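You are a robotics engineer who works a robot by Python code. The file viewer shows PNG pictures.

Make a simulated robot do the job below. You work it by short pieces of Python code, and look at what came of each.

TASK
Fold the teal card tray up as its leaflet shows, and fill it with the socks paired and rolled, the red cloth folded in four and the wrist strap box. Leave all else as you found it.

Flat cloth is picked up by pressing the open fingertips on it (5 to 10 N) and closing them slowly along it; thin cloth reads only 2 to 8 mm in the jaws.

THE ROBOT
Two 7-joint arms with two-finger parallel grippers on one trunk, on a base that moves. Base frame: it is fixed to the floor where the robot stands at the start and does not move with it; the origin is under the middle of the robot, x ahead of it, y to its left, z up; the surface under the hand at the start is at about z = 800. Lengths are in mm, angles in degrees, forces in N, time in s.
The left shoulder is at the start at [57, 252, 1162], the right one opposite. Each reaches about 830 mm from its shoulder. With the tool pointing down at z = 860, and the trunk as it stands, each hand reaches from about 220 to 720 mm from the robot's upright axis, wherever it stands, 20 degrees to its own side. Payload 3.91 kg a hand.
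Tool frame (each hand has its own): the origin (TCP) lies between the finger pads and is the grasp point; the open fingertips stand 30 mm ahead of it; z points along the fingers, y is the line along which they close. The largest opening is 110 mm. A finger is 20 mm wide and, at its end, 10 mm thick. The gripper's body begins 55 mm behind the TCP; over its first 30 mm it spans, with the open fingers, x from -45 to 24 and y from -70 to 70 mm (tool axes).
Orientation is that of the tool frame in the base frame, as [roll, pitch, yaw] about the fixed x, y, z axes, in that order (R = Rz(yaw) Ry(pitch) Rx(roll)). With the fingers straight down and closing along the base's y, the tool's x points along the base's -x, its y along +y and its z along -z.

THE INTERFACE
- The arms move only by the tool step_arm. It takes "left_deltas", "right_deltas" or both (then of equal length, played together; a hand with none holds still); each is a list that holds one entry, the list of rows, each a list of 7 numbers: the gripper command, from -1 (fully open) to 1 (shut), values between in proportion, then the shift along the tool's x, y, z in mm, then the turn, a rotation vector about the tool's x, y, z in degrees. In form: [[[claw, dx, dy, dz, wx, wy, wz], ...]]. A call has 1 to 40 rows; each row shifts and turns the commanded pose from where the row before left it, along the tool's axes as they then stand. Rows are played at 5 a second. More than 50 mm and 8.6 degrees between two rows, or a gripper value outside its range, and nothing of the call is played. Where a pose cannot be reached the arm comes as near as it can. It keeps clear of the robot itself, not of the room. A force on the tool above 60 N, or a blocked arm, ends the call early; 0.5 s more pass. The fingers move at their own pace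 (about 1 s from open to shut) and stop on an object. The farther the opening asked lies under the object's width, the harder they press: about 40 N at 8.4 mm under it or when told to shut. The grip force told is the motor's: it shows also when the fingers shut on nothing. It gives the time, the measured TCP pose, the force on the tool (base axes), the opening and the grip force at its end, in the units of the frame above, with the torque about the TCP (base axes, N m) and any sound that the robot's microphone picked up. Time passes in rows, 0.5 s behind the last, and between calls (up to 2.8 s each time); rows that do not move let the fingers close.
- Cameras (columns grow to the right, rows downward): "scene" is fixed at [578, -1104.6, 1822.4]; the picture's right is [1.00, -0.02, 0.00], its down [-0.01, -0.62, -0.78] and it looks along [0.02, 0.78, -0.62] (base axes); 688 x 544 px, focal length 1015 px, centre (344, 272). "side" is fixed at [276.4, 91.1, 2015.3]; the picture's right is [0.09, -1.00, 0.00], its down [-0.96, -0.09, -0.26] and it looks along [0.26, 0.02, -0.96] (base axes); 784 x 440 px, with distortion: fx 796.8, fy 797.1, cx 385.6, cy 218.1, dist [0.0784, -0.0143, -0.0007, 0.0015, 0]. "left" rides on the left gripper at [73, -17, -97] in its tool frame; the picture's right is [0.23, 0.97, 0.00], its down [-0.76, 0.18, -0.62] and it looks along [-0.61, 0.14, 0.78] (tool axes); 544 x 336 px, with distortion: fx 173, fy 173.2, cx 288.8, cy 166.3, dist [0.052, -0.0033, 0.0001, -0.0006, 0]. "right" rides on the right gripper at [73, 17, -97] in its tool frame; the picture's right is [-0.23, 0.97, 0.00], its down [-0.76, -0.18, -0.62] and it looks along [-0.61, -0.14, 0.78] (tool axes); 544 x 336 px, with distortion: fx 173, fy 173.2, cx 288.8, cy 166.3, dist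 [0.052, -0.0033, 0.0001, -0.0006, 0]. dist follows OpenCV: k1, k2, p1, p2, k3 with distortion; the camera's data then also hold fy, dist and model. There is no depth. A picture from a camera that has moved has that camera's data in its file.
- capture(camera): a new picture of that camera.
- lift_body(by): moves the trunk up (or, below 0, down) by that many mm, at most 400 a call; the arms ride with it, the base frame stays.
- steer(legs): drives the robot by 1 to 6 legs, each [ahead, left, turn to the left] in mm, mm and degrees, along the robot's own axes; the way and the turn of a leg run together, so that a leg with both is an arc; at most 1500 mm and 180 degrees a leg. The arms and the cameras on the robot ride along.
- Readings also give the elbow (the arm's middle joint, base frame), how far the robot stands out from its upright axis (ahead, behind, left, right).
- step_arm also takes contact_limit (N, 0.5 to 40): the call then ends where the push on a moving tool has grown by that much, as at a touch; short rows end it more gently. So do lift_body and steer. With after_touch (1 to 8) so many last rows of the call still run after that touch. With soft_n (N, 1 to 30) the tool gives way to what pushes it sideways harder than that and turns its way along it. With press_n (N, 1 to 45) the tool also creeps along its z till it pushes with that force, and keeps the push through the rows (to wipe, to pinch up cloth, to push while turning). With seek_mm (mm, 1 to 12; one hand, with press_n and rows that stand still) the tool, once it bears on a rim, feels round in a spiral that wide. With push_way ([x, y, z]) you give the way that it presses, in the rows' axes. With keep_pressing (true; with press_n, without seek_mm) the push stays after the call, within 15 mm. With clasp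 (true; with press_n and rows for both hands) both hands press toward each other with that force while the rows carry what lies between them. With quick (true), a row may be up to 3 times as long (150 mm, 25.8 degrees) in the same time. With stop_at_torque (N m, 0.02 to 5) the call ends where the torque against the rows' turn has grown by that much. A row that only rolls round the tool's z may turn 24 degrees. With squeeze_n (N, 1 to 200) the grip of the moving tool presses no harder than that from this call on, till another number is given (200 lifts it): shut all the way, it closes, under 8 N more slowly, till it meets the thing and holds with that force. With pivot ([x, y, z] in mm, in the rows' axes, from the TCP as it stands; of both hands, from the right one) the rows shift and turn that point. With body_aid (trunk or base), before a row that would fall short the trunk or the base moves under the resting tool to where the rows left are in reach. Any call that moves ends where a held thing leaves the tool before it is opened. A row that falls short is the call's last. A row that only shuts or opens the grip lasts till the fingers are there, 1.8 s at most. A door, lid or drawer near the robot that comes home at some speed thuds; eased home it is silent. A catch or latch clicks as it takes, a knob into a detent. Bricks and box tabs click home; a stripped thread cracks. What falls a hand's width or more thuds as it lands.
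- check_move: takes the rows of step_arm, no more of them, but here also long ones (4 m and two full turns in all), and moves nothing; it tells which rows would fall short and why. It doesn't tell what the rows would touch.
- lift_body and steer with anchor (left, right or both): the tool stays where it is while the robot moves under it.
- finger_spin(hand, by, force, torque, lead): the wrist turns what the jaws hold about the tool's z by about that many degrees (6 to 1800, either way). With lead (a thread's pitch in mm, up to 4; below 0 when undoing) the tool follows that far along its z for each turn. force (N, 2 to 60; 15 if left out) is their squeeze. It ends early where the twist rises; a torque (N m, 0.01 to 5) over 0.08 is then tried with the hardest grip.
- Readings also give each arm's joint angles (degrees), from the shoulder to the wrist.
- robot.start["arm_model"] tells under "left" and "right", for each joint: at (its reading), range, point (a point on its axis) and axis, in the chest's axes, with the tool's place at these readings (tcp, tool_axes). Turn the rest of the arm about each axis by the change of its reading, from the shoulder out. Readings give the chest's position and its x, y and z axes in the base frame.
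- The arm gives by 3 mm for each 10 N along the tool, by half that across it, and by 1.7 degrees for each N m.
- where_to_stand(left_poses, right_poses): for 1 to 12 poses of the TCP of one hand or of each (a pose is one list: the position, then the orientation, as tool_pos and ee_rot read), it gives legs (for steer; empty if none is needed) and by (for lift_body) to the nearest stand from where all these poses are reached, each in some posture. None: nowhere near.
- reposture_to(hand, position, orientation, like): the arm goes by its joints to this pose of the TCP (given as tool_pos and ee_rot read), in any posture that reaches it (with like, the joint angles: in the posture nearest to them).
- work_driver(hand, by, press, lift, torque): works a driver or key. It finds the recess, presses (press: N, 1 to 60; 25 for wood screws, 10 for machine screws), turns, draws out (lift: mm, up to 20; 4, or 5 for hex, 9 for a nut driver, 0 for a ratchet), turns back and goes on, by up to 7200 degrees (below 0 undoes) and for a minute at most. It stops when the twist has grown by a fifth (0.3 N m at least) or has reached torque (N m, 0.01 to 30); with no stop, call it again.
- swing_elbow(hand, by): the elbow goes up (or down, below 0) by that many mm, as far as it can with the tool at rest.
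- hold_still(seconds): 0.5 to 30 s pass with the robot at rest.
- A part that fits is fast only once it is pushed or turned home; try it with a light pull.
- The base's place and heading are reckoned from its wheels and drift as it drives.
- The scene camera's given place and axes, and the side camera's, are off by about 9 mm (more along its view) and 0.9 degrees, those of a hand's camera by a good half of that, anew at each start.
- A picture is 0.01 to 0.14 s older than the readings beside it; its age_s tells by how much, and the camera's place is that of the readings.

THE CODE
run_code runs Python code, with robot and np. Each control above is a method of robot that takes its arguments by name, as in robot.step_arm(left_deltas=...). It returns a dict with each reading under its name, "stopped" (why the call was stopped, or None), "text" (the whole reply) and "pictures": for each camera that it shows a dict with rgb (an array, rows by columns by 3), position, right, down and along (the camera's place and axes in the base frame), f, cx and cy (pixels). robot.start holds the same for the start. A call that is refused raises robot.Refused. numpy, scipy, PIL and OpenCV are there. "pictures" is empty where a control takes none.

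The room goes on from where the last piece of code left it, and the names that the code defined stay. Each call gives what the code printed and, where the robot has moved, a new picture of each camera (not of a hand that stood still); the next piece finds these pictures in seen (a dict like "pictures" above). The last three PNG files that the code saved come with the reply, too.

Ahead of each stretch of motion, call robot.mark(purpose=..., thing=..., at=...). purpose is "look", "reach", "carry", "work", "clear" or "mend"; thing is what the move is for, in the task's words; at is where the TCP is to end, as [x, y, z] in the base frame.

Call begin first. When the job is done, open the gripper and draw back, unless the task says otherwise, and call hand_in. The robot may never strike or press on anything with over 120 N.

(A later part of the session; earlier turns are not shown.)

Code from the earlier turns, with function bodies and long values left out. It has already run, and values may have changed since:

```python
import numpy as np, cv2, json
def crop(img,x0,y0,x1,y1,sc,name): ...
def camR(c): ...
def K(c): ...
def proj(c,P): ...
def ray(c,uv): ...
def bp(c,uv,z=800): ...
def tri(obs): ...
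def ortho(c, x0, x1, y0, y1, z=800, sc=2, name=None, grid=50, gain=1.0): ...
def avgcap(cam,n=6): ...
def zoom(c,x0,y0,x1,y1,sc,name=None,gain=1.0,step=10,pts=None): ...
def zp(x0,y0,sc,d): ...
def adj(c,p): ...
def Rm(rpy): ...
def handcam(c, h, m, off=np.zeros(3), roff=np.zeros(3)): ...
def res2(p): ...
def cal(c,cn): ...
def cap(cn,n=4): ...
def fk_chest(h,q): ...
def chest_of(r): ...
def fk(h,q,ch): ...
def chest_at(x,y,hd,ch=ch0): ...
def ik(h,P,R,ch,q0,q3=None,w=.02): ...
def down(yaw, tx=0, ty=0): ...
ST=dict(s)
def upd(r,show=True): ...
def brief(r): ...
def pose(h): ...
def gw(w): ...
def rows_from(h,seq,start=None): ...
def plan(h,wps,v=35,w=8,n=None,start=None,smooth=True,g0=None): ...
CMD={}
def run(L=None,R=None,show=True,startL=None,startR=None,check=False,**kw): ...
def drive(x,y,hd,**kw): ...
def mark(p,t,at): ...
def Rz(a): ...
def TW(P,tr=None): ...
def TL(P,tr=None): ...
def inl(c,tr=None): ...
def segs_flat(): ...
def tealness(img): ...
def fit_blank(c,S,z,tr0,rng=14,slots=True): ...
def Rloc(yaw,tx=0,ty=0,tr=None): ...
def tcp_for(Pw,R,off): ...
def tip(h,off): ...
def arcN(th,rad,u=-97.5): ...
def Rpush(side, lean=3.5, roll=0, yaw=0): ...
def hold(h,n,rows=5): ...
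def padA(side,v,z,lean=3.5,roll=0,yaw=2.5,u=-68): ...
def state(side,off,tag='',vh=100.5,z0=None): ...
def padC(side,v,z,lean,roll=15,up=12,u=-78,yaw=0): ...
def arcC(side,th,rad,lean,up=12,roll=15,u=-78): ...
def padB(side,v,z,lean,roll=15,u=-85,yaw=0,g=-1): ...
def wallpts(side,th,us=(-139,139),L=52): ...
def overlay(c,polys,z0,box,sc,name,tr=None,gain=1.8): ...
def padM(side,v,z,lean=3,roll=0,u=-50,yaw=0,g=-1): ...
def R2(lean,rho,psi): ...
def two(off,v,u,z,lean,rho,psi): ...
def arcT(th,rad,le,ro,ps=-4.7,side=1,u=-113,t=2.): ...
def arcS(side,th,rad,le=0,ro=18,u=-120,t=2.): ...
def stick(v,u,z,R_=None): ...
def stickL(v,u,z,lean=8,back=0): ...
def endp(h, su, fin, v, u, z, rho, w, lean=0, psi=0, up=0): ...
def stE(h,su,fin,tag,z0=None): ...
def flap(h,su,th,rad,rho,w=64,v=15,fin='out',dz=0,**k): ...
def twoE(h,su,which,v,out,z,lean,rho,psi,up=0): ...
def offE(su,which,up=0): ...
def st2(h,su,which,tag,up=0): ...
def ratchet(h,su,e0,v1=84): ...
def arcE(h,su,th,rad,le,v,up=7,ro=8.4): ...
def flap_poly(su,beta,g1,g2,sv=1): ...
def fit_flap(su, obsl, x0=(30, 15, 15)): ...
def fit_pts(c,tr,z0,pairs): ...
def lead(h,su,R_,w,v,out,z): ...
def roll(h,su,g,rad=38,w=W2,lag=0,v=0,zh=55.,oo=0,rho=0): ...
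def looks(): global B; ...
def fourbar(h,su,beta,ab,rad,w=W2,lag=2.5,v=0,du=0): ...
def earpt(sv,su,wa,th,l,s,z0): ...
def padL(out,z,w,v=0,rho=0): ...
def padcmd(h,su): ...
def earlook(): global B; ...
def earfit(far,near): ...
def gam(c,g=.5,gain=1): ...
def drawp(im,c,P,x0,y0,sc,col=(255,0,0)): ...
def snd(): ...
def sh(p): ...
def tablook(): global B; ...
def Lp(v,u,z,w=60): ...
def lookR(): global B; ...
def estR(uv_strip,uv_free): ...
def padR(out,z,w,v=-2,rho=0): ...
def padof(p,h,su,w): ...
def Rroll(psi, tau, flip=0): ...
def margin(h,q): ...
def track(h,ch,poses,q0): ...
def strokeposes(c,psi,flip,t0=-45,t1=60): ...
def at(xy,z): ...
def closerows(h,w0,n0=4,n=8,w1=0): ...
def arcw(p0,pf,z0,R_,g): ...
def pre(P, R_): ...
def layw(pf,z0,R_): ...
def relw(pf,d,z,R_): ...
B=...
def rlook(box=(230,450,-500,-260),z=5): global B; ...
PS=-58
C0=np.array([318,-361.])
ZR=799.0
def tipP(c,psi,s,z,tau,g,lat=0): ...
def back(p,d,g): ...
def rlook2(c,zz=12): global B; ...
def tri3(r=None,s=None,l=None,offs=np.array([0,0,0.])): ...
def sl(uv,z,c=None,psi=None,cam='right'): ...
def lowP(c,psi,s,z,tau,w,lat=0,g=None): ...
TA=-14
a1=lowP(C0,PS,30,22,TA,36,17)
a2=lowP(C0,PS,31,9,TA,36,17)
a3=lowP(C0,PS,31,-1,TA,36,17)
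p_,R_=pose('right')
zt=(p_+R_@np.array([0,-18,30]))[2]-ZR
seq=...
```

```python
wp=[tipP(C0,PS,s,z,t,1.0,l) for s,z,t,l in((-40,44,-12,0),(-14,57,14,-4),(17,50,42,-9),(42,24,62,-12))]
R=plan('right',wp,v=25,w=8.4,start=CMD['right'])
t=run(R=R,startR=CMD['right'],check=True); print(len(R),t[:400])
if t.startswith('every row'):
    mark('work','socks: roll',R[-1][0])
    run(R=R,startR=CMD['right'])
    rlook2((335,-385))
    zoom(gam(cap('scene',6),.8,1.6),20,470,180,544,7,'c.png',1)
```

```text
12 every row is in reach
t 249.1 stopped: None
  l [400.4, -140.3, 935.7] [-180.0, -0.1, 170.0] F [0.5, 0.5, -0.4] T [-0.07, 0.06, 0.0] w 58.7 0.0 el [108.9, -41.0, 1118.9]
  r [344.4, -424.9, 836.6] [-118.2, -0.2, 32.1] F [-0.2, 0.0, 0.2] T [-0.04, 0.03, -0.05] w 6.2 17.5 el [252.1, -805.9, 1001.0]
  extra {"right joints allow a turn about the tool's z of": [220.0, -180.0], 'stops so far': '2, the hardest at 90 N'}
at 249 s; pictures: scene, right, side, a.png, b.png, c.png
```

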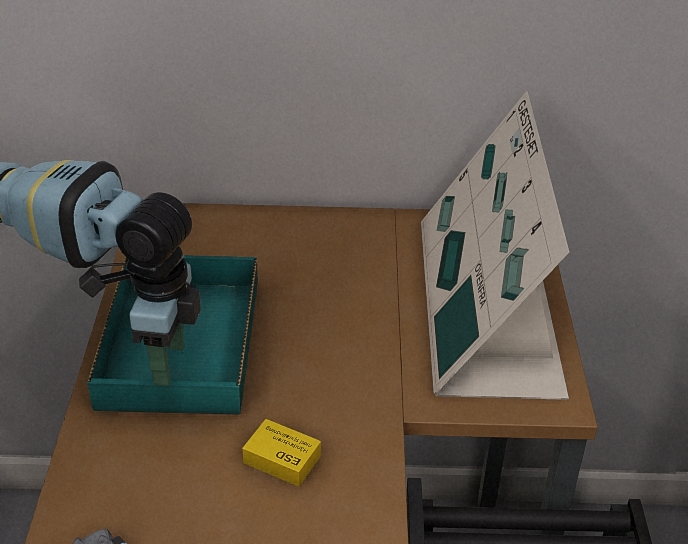

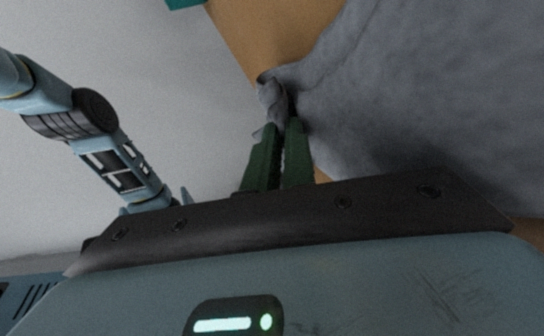

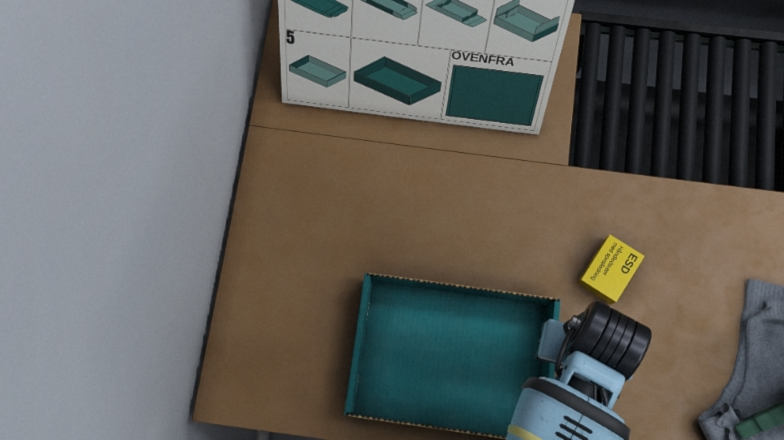

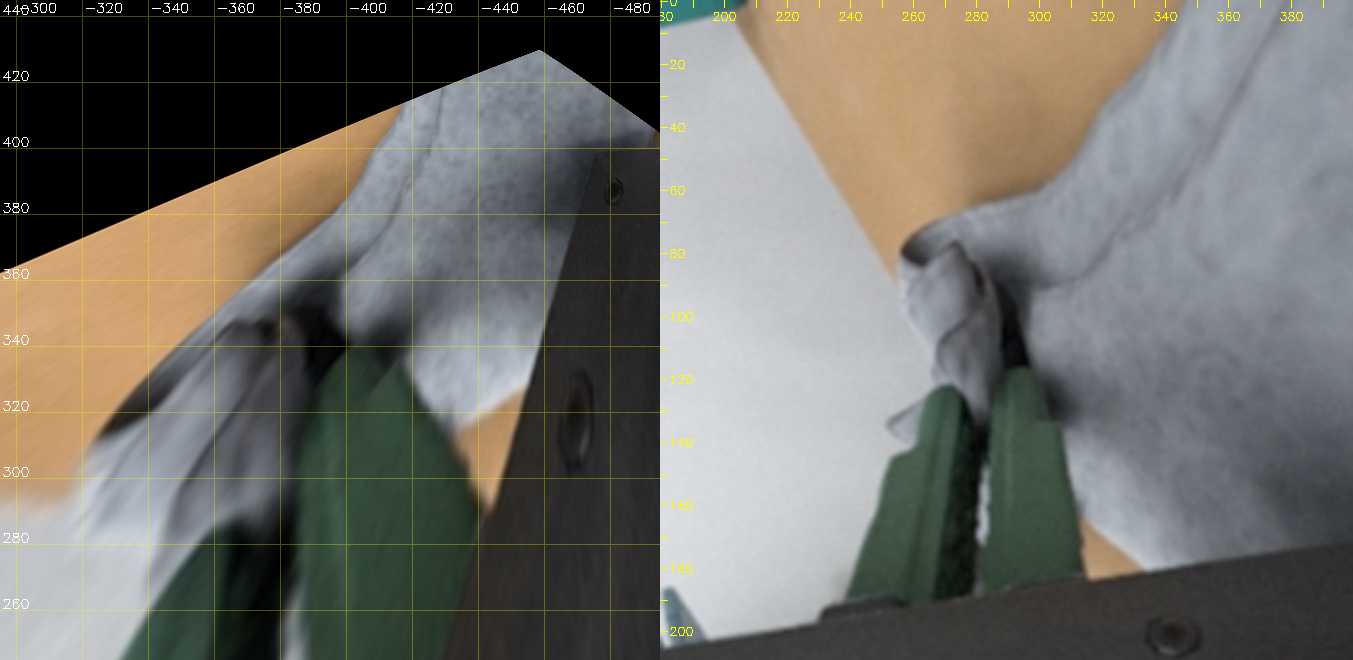

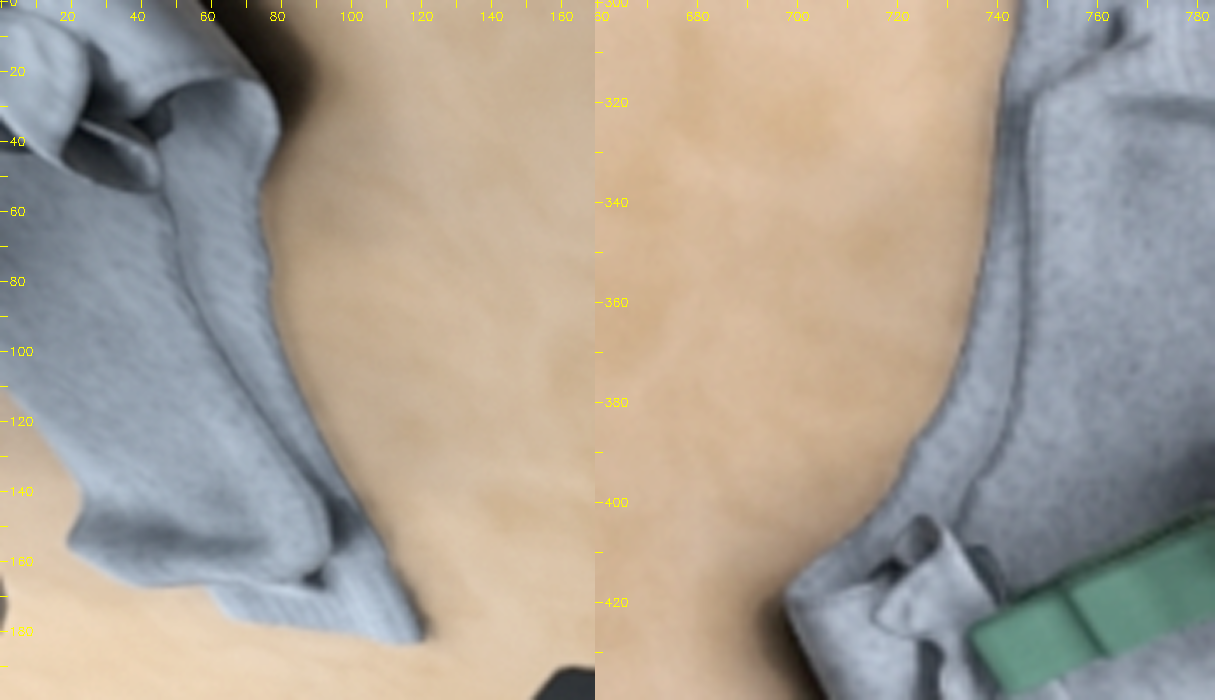

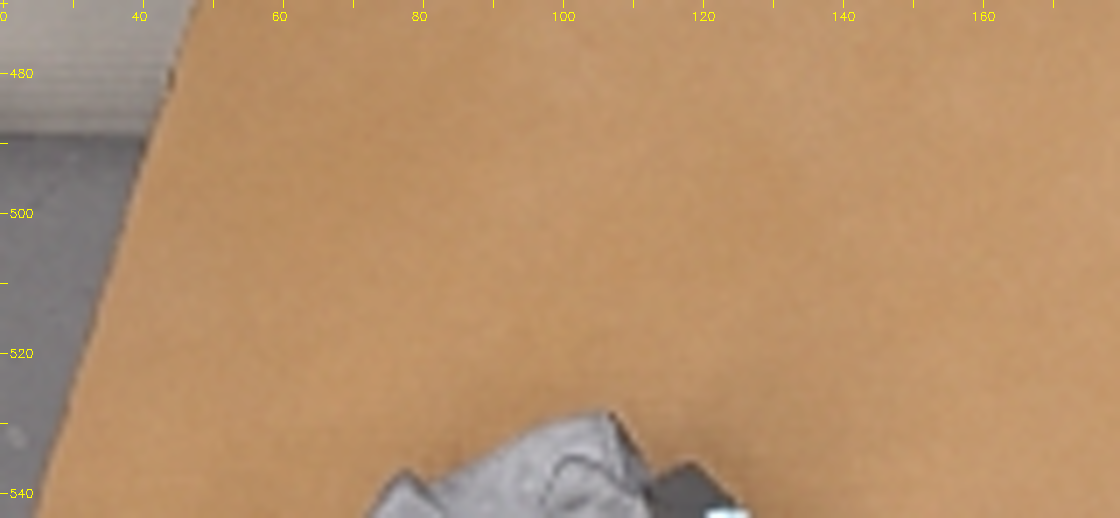

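```python
def release(c,psi,s,z,tau,lat,w0,w1=24,out=34):
    # (s,z): tip centre while gripping at width w0; the lower (front) finger stays, the upper one opens
    R_=Rroll(psi,tau,1); P=tipP(c,psi,s,z,tau,1,lat)[0]; up=-R_[:,1]
    f_=lambda w,d:(P+up*(w-w0)/2-R_[:,2]*d,R_,gw(w))
    return [f_(w0+(w1-w0)*.5,0),f_(w1,3),f_(w1,out*.5),f_(w1,out)]
seq=release(C0,PS,44,21,62,-12,6.2,22,32)
seq+=plan('right',[tipP(C0,PS,58,60,34,gw(34),-12),tipP(C0,PS,18,60,-14,gw(42),-12)],v=25,w=8.4,start=seq[-1][:2],g0=seq[-1][2])
t=run(R=seq,startR=CMD['right'],check=True); print(len(seq),t[:400])
if t.startswith('every row'):
    mark('work','socks: roll',seq[-1][0])
    run(R=seq,startR=CMD['right'])
    rlook2((335,-385))
```

```text
14 every row is in reach
t 253.1 stopped: None
  l [400.5, -140.6, 935.6] [-180.0, -0.1, 170.0] F [0.4, 0.4, -0.4] T [-0.06, 0.06, 0.0] w 58.7 0.1 el [108.9, -41.0, 1118.9]
  r [314.1, -377.0, 888.5] [165.5, 0.0, 31.8] F [-0.1, -0.5, -0.4] T [0.04, -0.04, 0.03] w 42.6 0.0 el [319.0, -637.8, 1129.9]
  extra {"right joints allow a turn about the tool's z of": [110.0, -240.0], 'stops so far': '2, the hardest at 90 N'}
at 253 s; pictures: scene, right, side, a.png, b.png
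```

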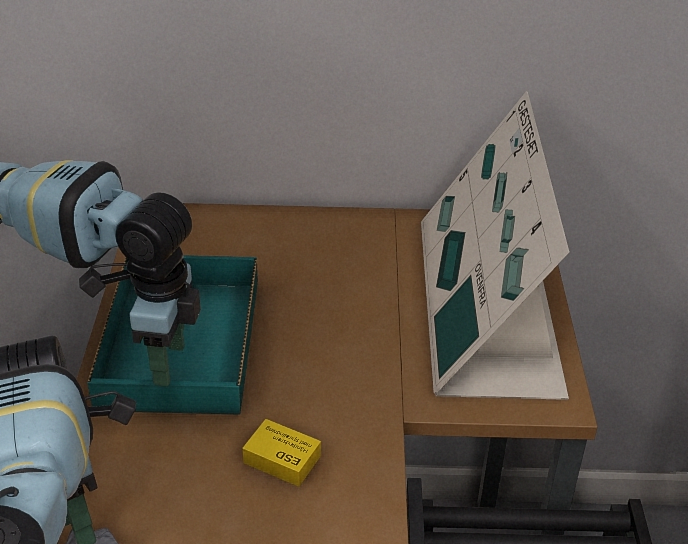

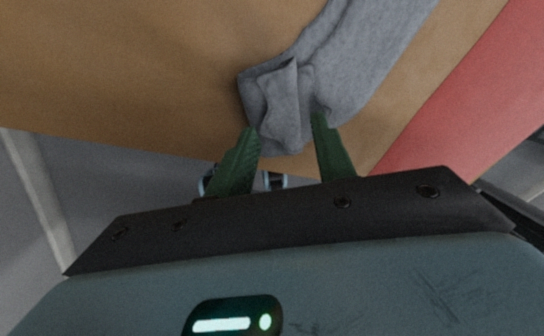

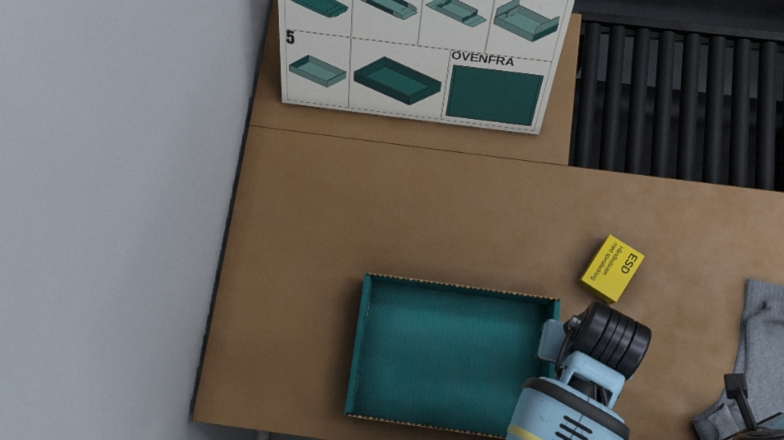

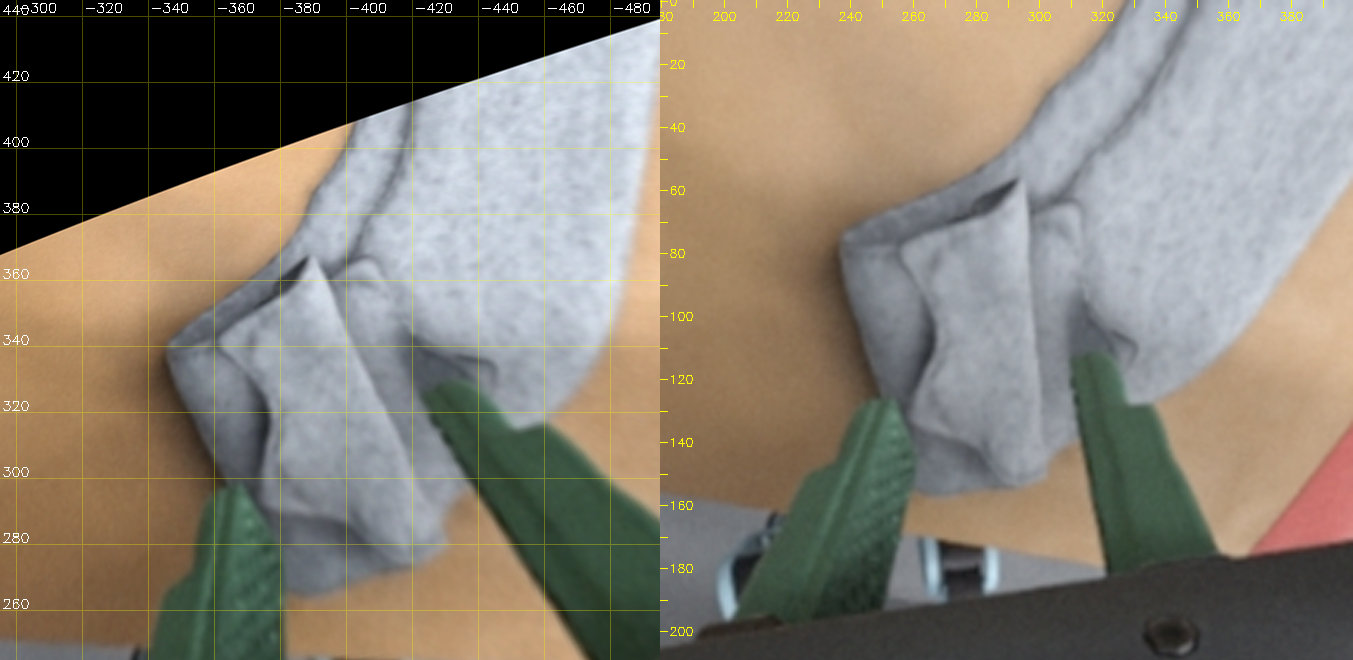

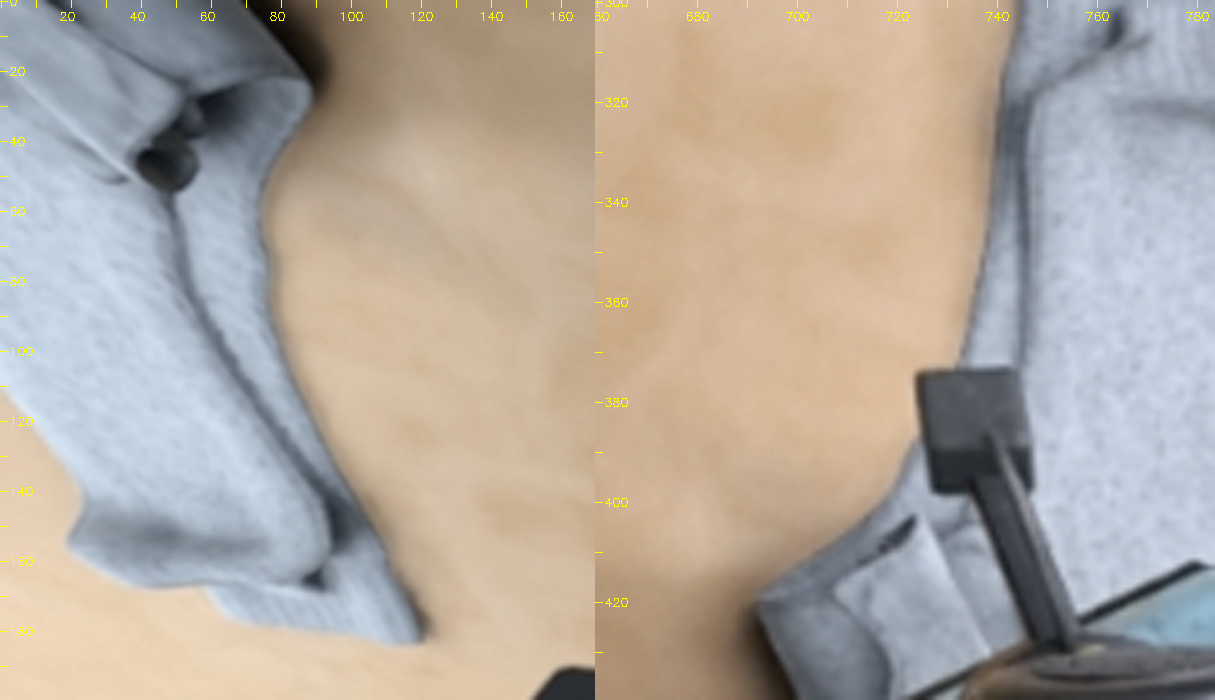

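```python
for nm,uv,z in(('fold a',(237,75),10),('fold mid',(246,115),10),('fold b',(258,155),10),('front a',(295,57),18),('front b',(298,150),18),('toe1',(332,112),6),('toe1 a',(312,64),8)):
    print(nm,sl(uv,z))
def graspseq(c,psi,s0,tau,w0,adv,lat,w1=8):
    z=7*np.sin(np.radians(-tau))+1.0
    pre=[lowP(c,psi,s0-8,z+22,tau+8,w0,lat),lowP(c,psi,s0-2,z+4,tau,w0,lat)]
    cl=[lowP(c,psi,s0,z,tau,w0,lat)]+[lowP(c,psi,s0+adv*k,z,tau,w0+(w1-w0)*k,lat) for k in (.2,.4,.6,.8)]+[lowP(c,psi,s0+adv,z,tau,w1,lat,g=1.0)]*2
    return pre,cl
pre_,cl=graspseq(C0,PS,-5,-35,41,14,-10)
seq=plan('right',pre_,v=22,w=8.4,start=CMD['right'])+cl
t=run(R=seq,startR=CMD['right'],check=True); print(len(seq),t[:400])
if t.startswith('every row'):
    mark('work','socks: roll',seq[-1][0])
    run(R=seq,startR=CMD['right'],squeeze_n=12)
    rlook2((335,-385))
```

```text
fold a (-1.7, 26.4)
fold mid (-7.7, -7.9)
fold b (-12.4, -55.7)
front a (49.2, 27.3)
front b (33.4, -61.8)
toe1 (83.2, -36.1)
toe1 a (66.4, 16.5)
10 every row is in reach
t 255.7 stopped: None
  l [400.0, -140.4, 935.6] [-180.0, -0.1, 170.0] F [0.4, 0.7, -0.6] T [-0.1, 0.05, 0.0] w 58.7 0.0 el [109.1, -41.1, 1118.0]
  r [305.7, -360.7, 833.4] [144.9, -0.2, 31.9] F [-4.5, 3.3, 11.9] T [-0.05, 0.16, -0.03] w 13.3 0.4 el [292.0, -546.1, 1116.9]
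  extra {"right joints allow a turn about the tool's z of": [100.0, -240.0], 'stops so far': '2, the hardest at 90 N'}
at 256 s; pictures: scene, right, side, a.png, b.png
```

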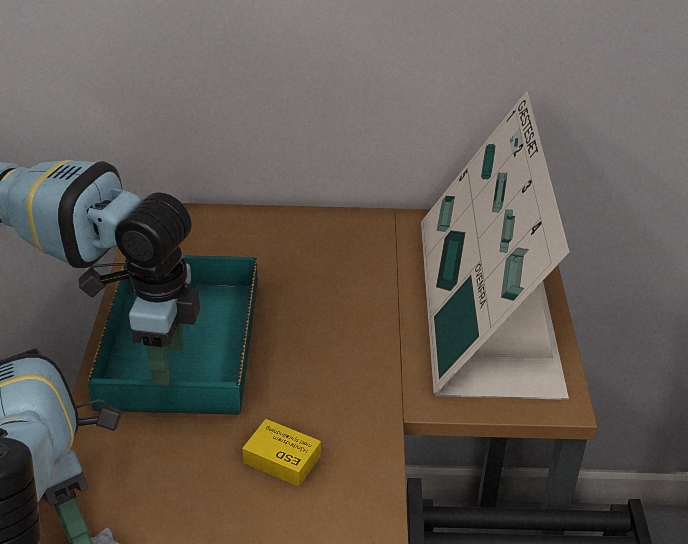

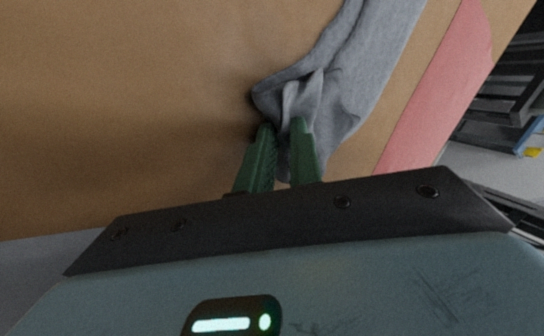

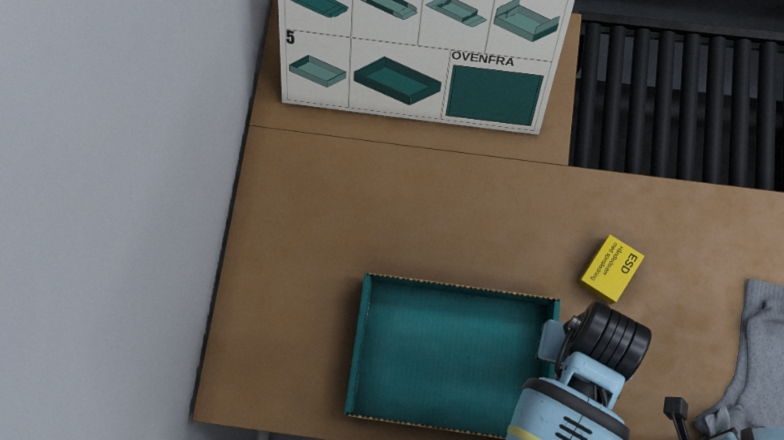

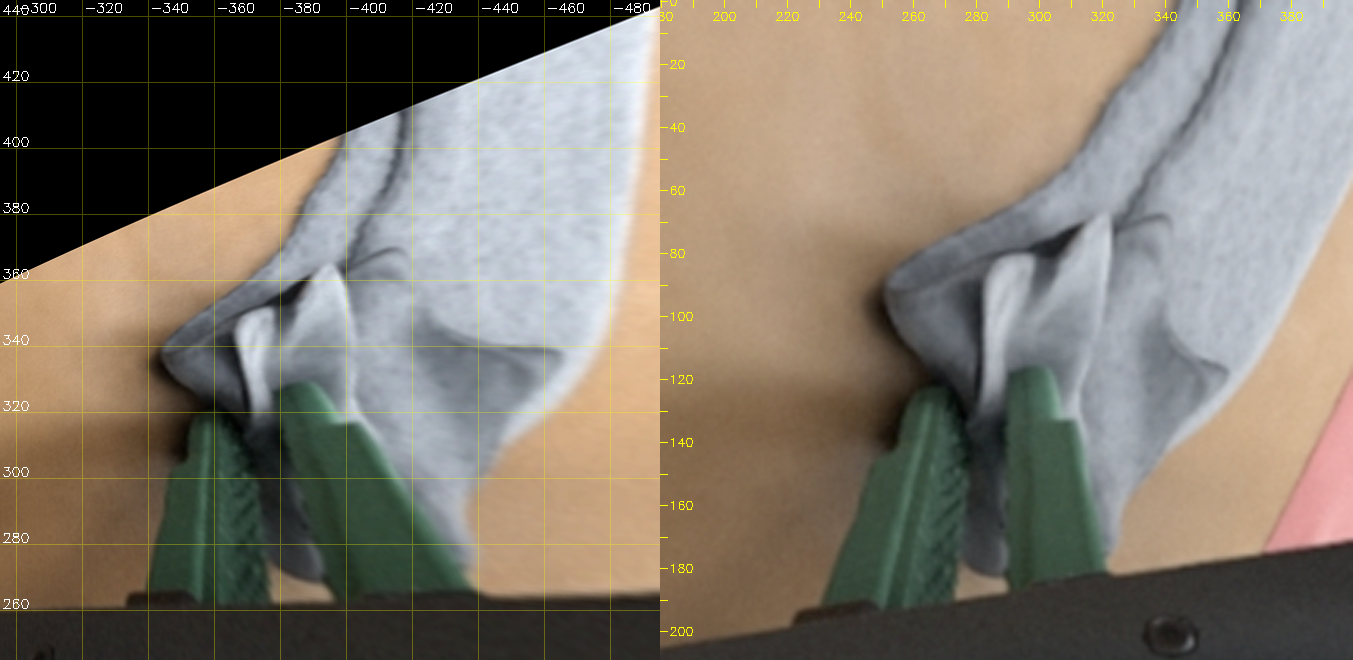

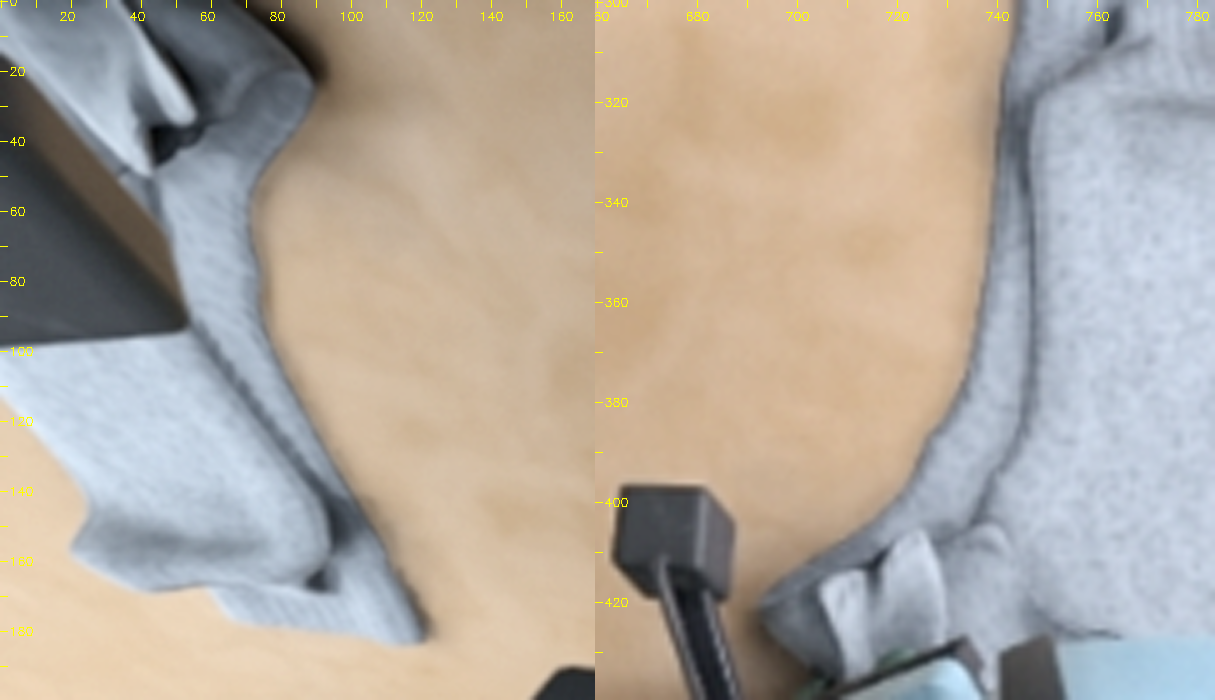

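```python
p_,R_=CMD['right']
run(R=[(p_+[0,0,4],R_,1.0)]*2,startR=CMD['right'],squeeze_n=15)
rlook2((335,-385))
```

```text
t 256.6 stopped: None
  l [400.5, -140.7, 935.9] [-180.0, -0.1, 170.0] F [0.5, 0.6, -0.6] T [-0.09, 0.07, 0.0] w 58.7 0.2 el [109.1, -41.1, 1118.0]
  r [307.2, -362.1, 835.1] [144.5, 0.1, 31.9] F [0.1, 0.1, 2.1] T [-0.05, -0.03, 0.05] w 6.2 25.4 el [291.9, -545.9, 1118.0]
  extra {"right joints allow a turn about the tool's z of": [100.0, -240.0], 'stops so far': '2, the hardest at 90 N'}
at 257 s; pictures: scene, right, side, a.png, b.png
```

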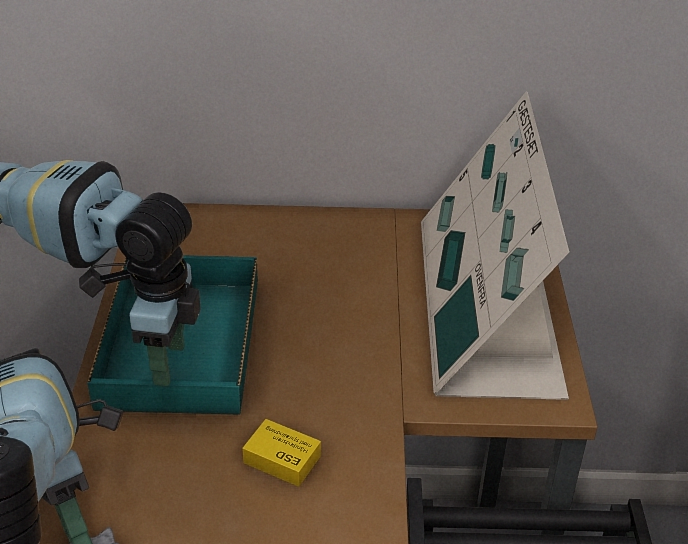

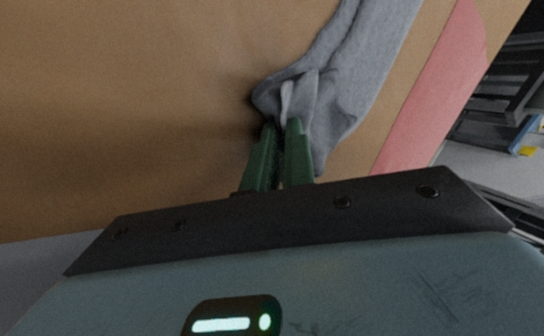

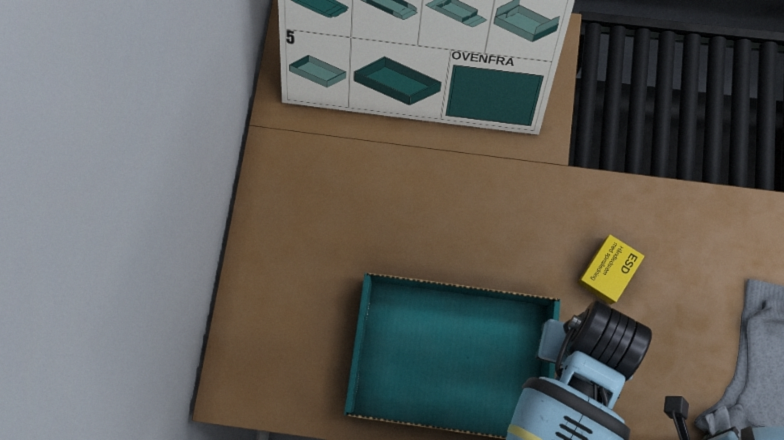

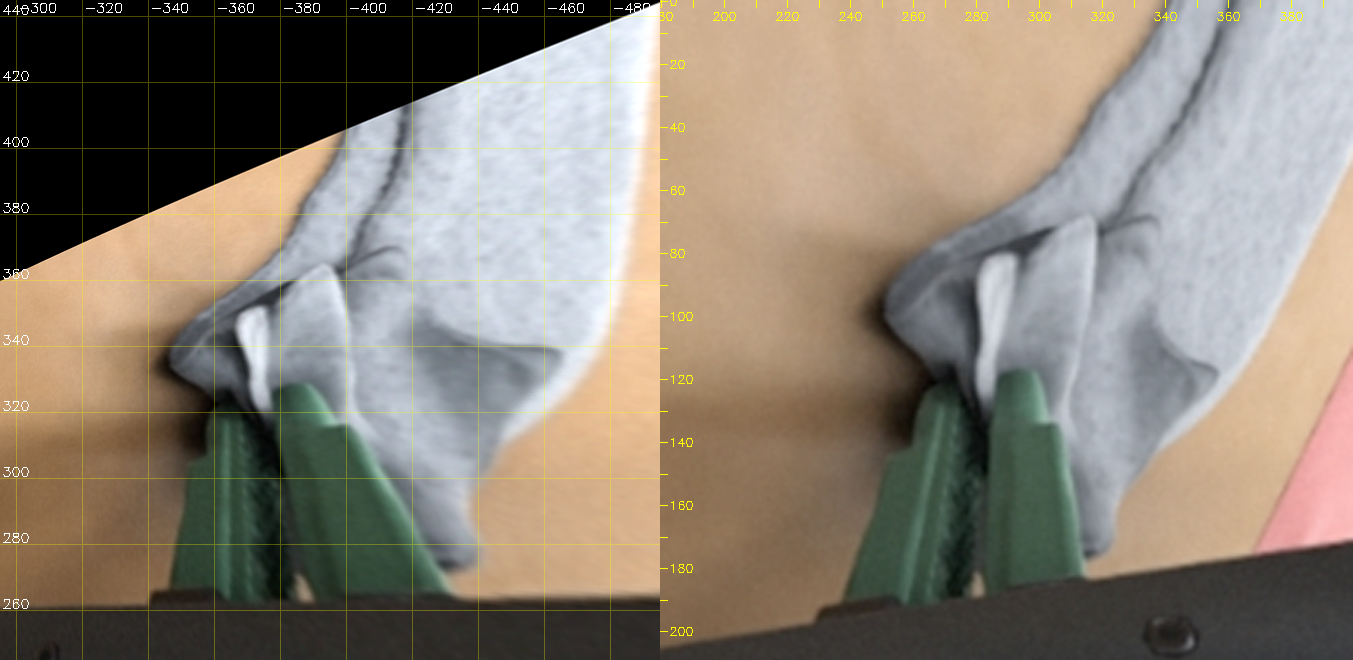

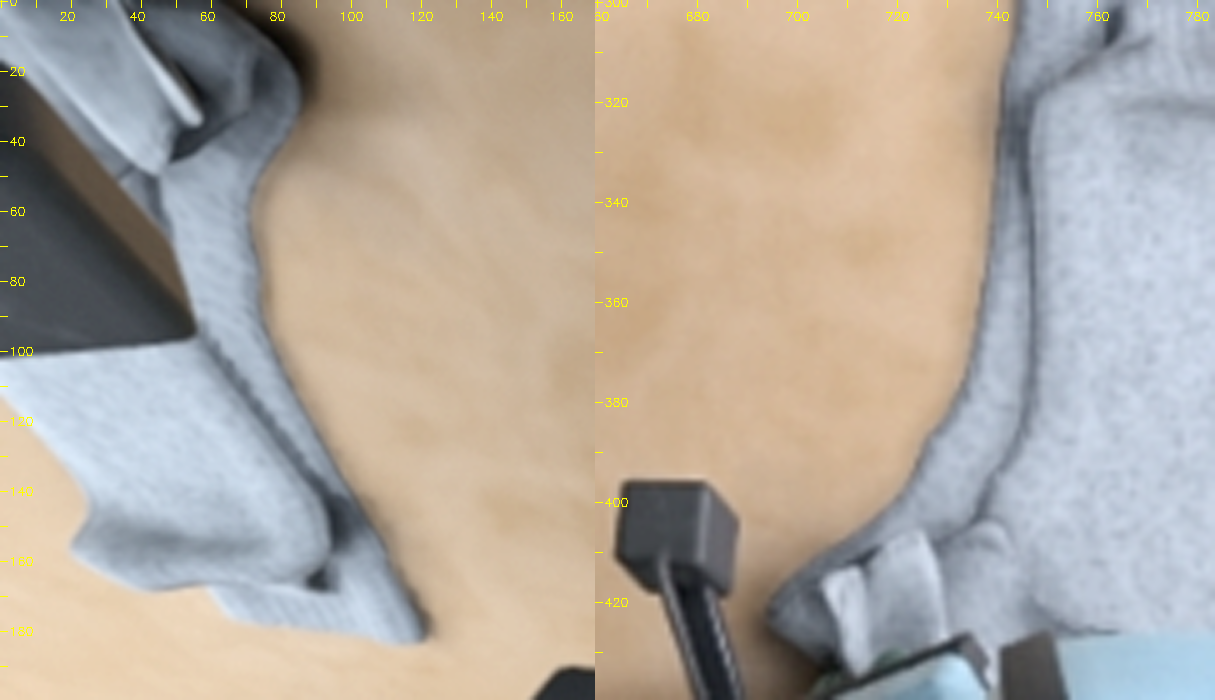

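```python
def T(x,y,z,psi,tau,g=1.0): return tipP((x,y),psi,0,z,tau,g)
wp=[T(316,-377,30,-57,-20),T(324,-390,50,-53,2),T(340,-410,54,-46,26),T(357,-425,43,-38,48),T(367,-432,24,-33,62)]
R=plan('right',wp,v=25,w=8.3,start=CMD['right'])
t=run(R=R,startR=CMD['right'],check=True); print(len(R),t[:400])
if t.startswith('every row'):
    mark('work','socks: roll',R[-1][0])
    run(R=R,startR=CMD['right'])
    rlook2((360,-410))
```

```text
13 every row is in reach
t 259.6 stopped: None
  l [400.5, -140.7, 935.8] [-180.0, -0.1, 169.9] F [0.0, 1.1, -0.4] T [-0.15, 0.0, 0.0] w 58.7 0.0 el [109.1, -41.1, 1118.0]
  r [388.8, -446.6, 837.9] [-118.1, 0.2, 56.8] F [-0.8, -0.3, 0.1] T [0.04, 0.0, -0.1] w 5.5 14.4 el [291.9, -710.0, 1026.0]
  extra {"right joints allow a turn about the tool's z of": [220.0, -150.0], 'stops so far': '2, the hardest at 90 N'}
at 260 s; pictures: scene, right, side, a.png, b.png
```

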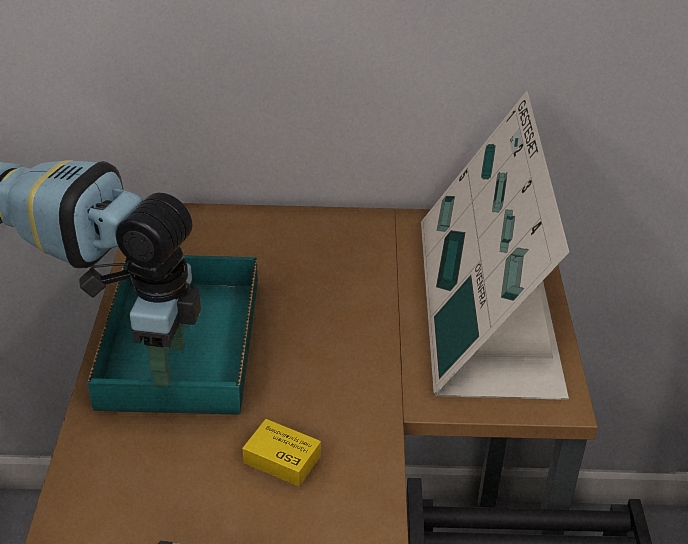

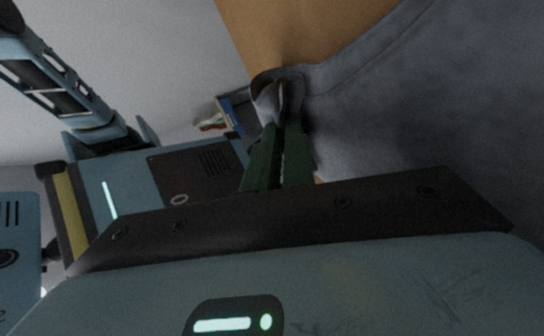

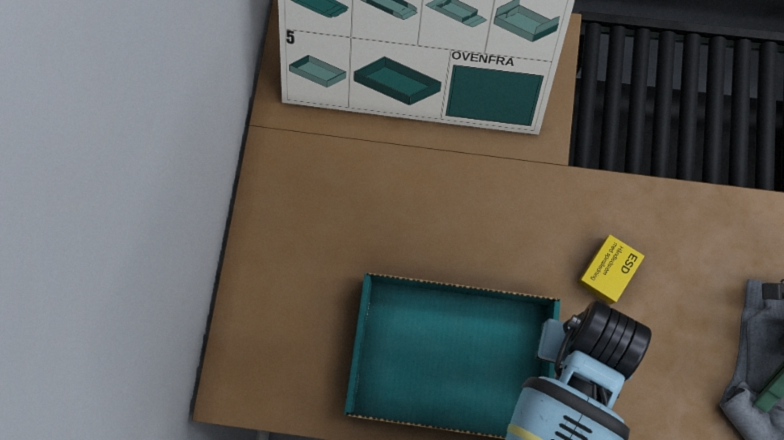

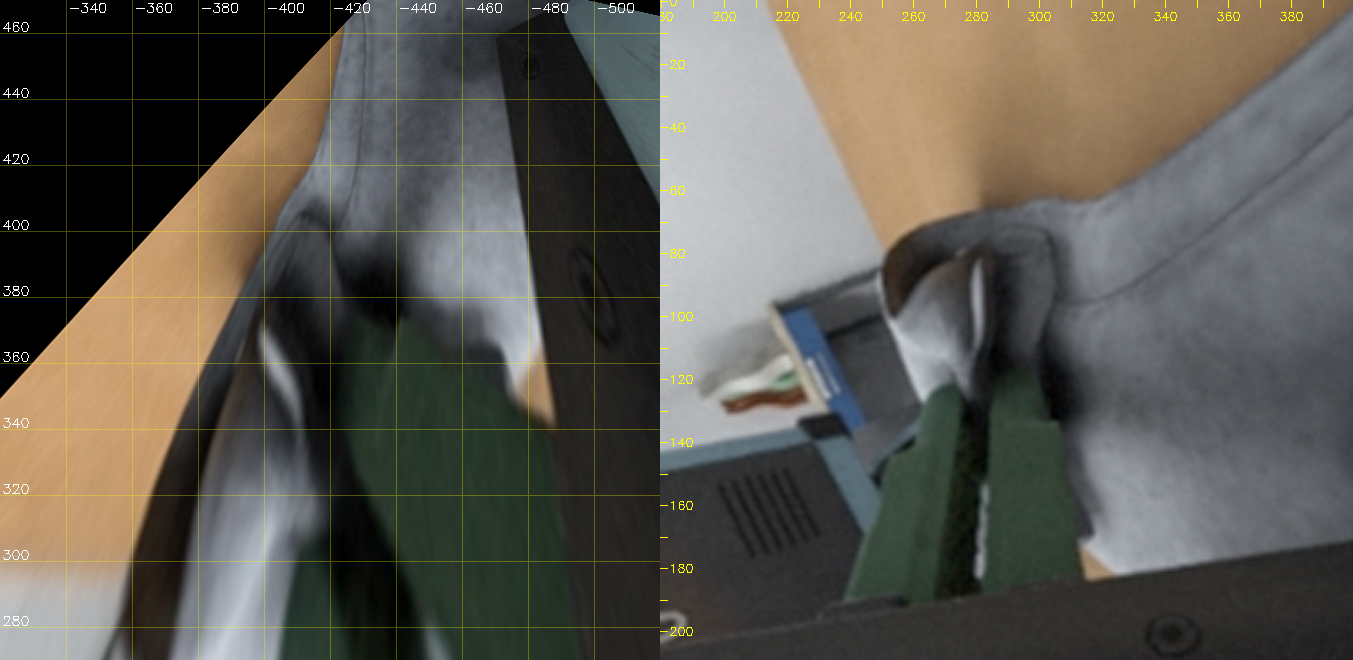

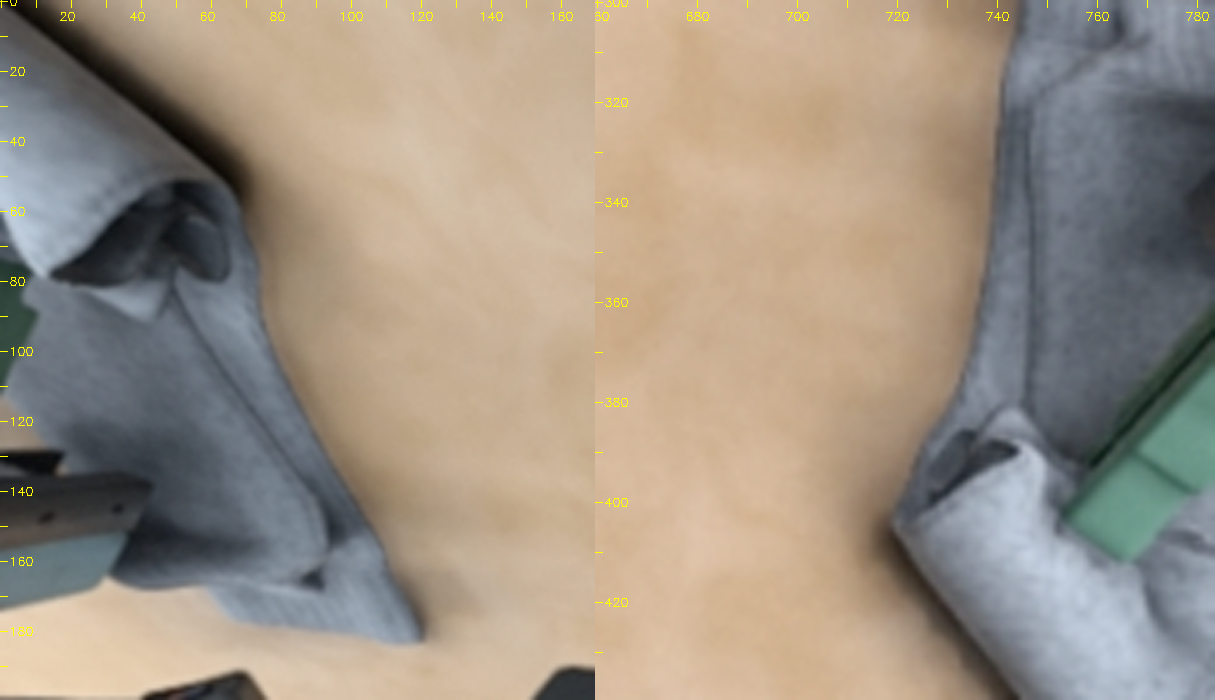

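```python
C1=np.array([367,-432.]); P1=-33
seq=release(C1,P1,2,22,62,0,5.5,22,30)
seq+=plan('right',[tipP(C1,P1,14,62,34,gw(36),0),tipP(C1,P1,-24,64,-14,gw(46),0)],v=25,w=8.4,start=seq[-1][:2],g0=seq[-1][2])
t=run(R=seq,startR=CMD['right'],check=True); print(len(seq),t[:400])
if t.startswith('every row'):
    mark('work','socks: roll',seq[-1][0])
    run(R=seq,startR=CMD['right'])
    rlook2((365,-420))
```

```text
14 every row is in reach
t 262.8 stopped: None
  l [400.5, -140.6, 935.4] [-180.0, -0.2, 169.9] F [0.0, 0.4, 0.1] T [-0.05, -0.01, 0.0] w 58.7 0.1 el [108.9, -41.0, 1119.0]
  r [341.4, -415.2, 892.1] [165.5, -0.1, 56.9] F [-0.4, -0.4, 0.0] T [0.03, -0.06, 0.03] w 45.5 0.0 el [324.0, -688.1, 1151.0]
  extra {"right joints allow a turn about the tool's z of": [130.0, -220.0], 'stops so far': '2, the hardest at 90 N'}
at 263 s; pictures: scene, right, side, a.png, b.png
```

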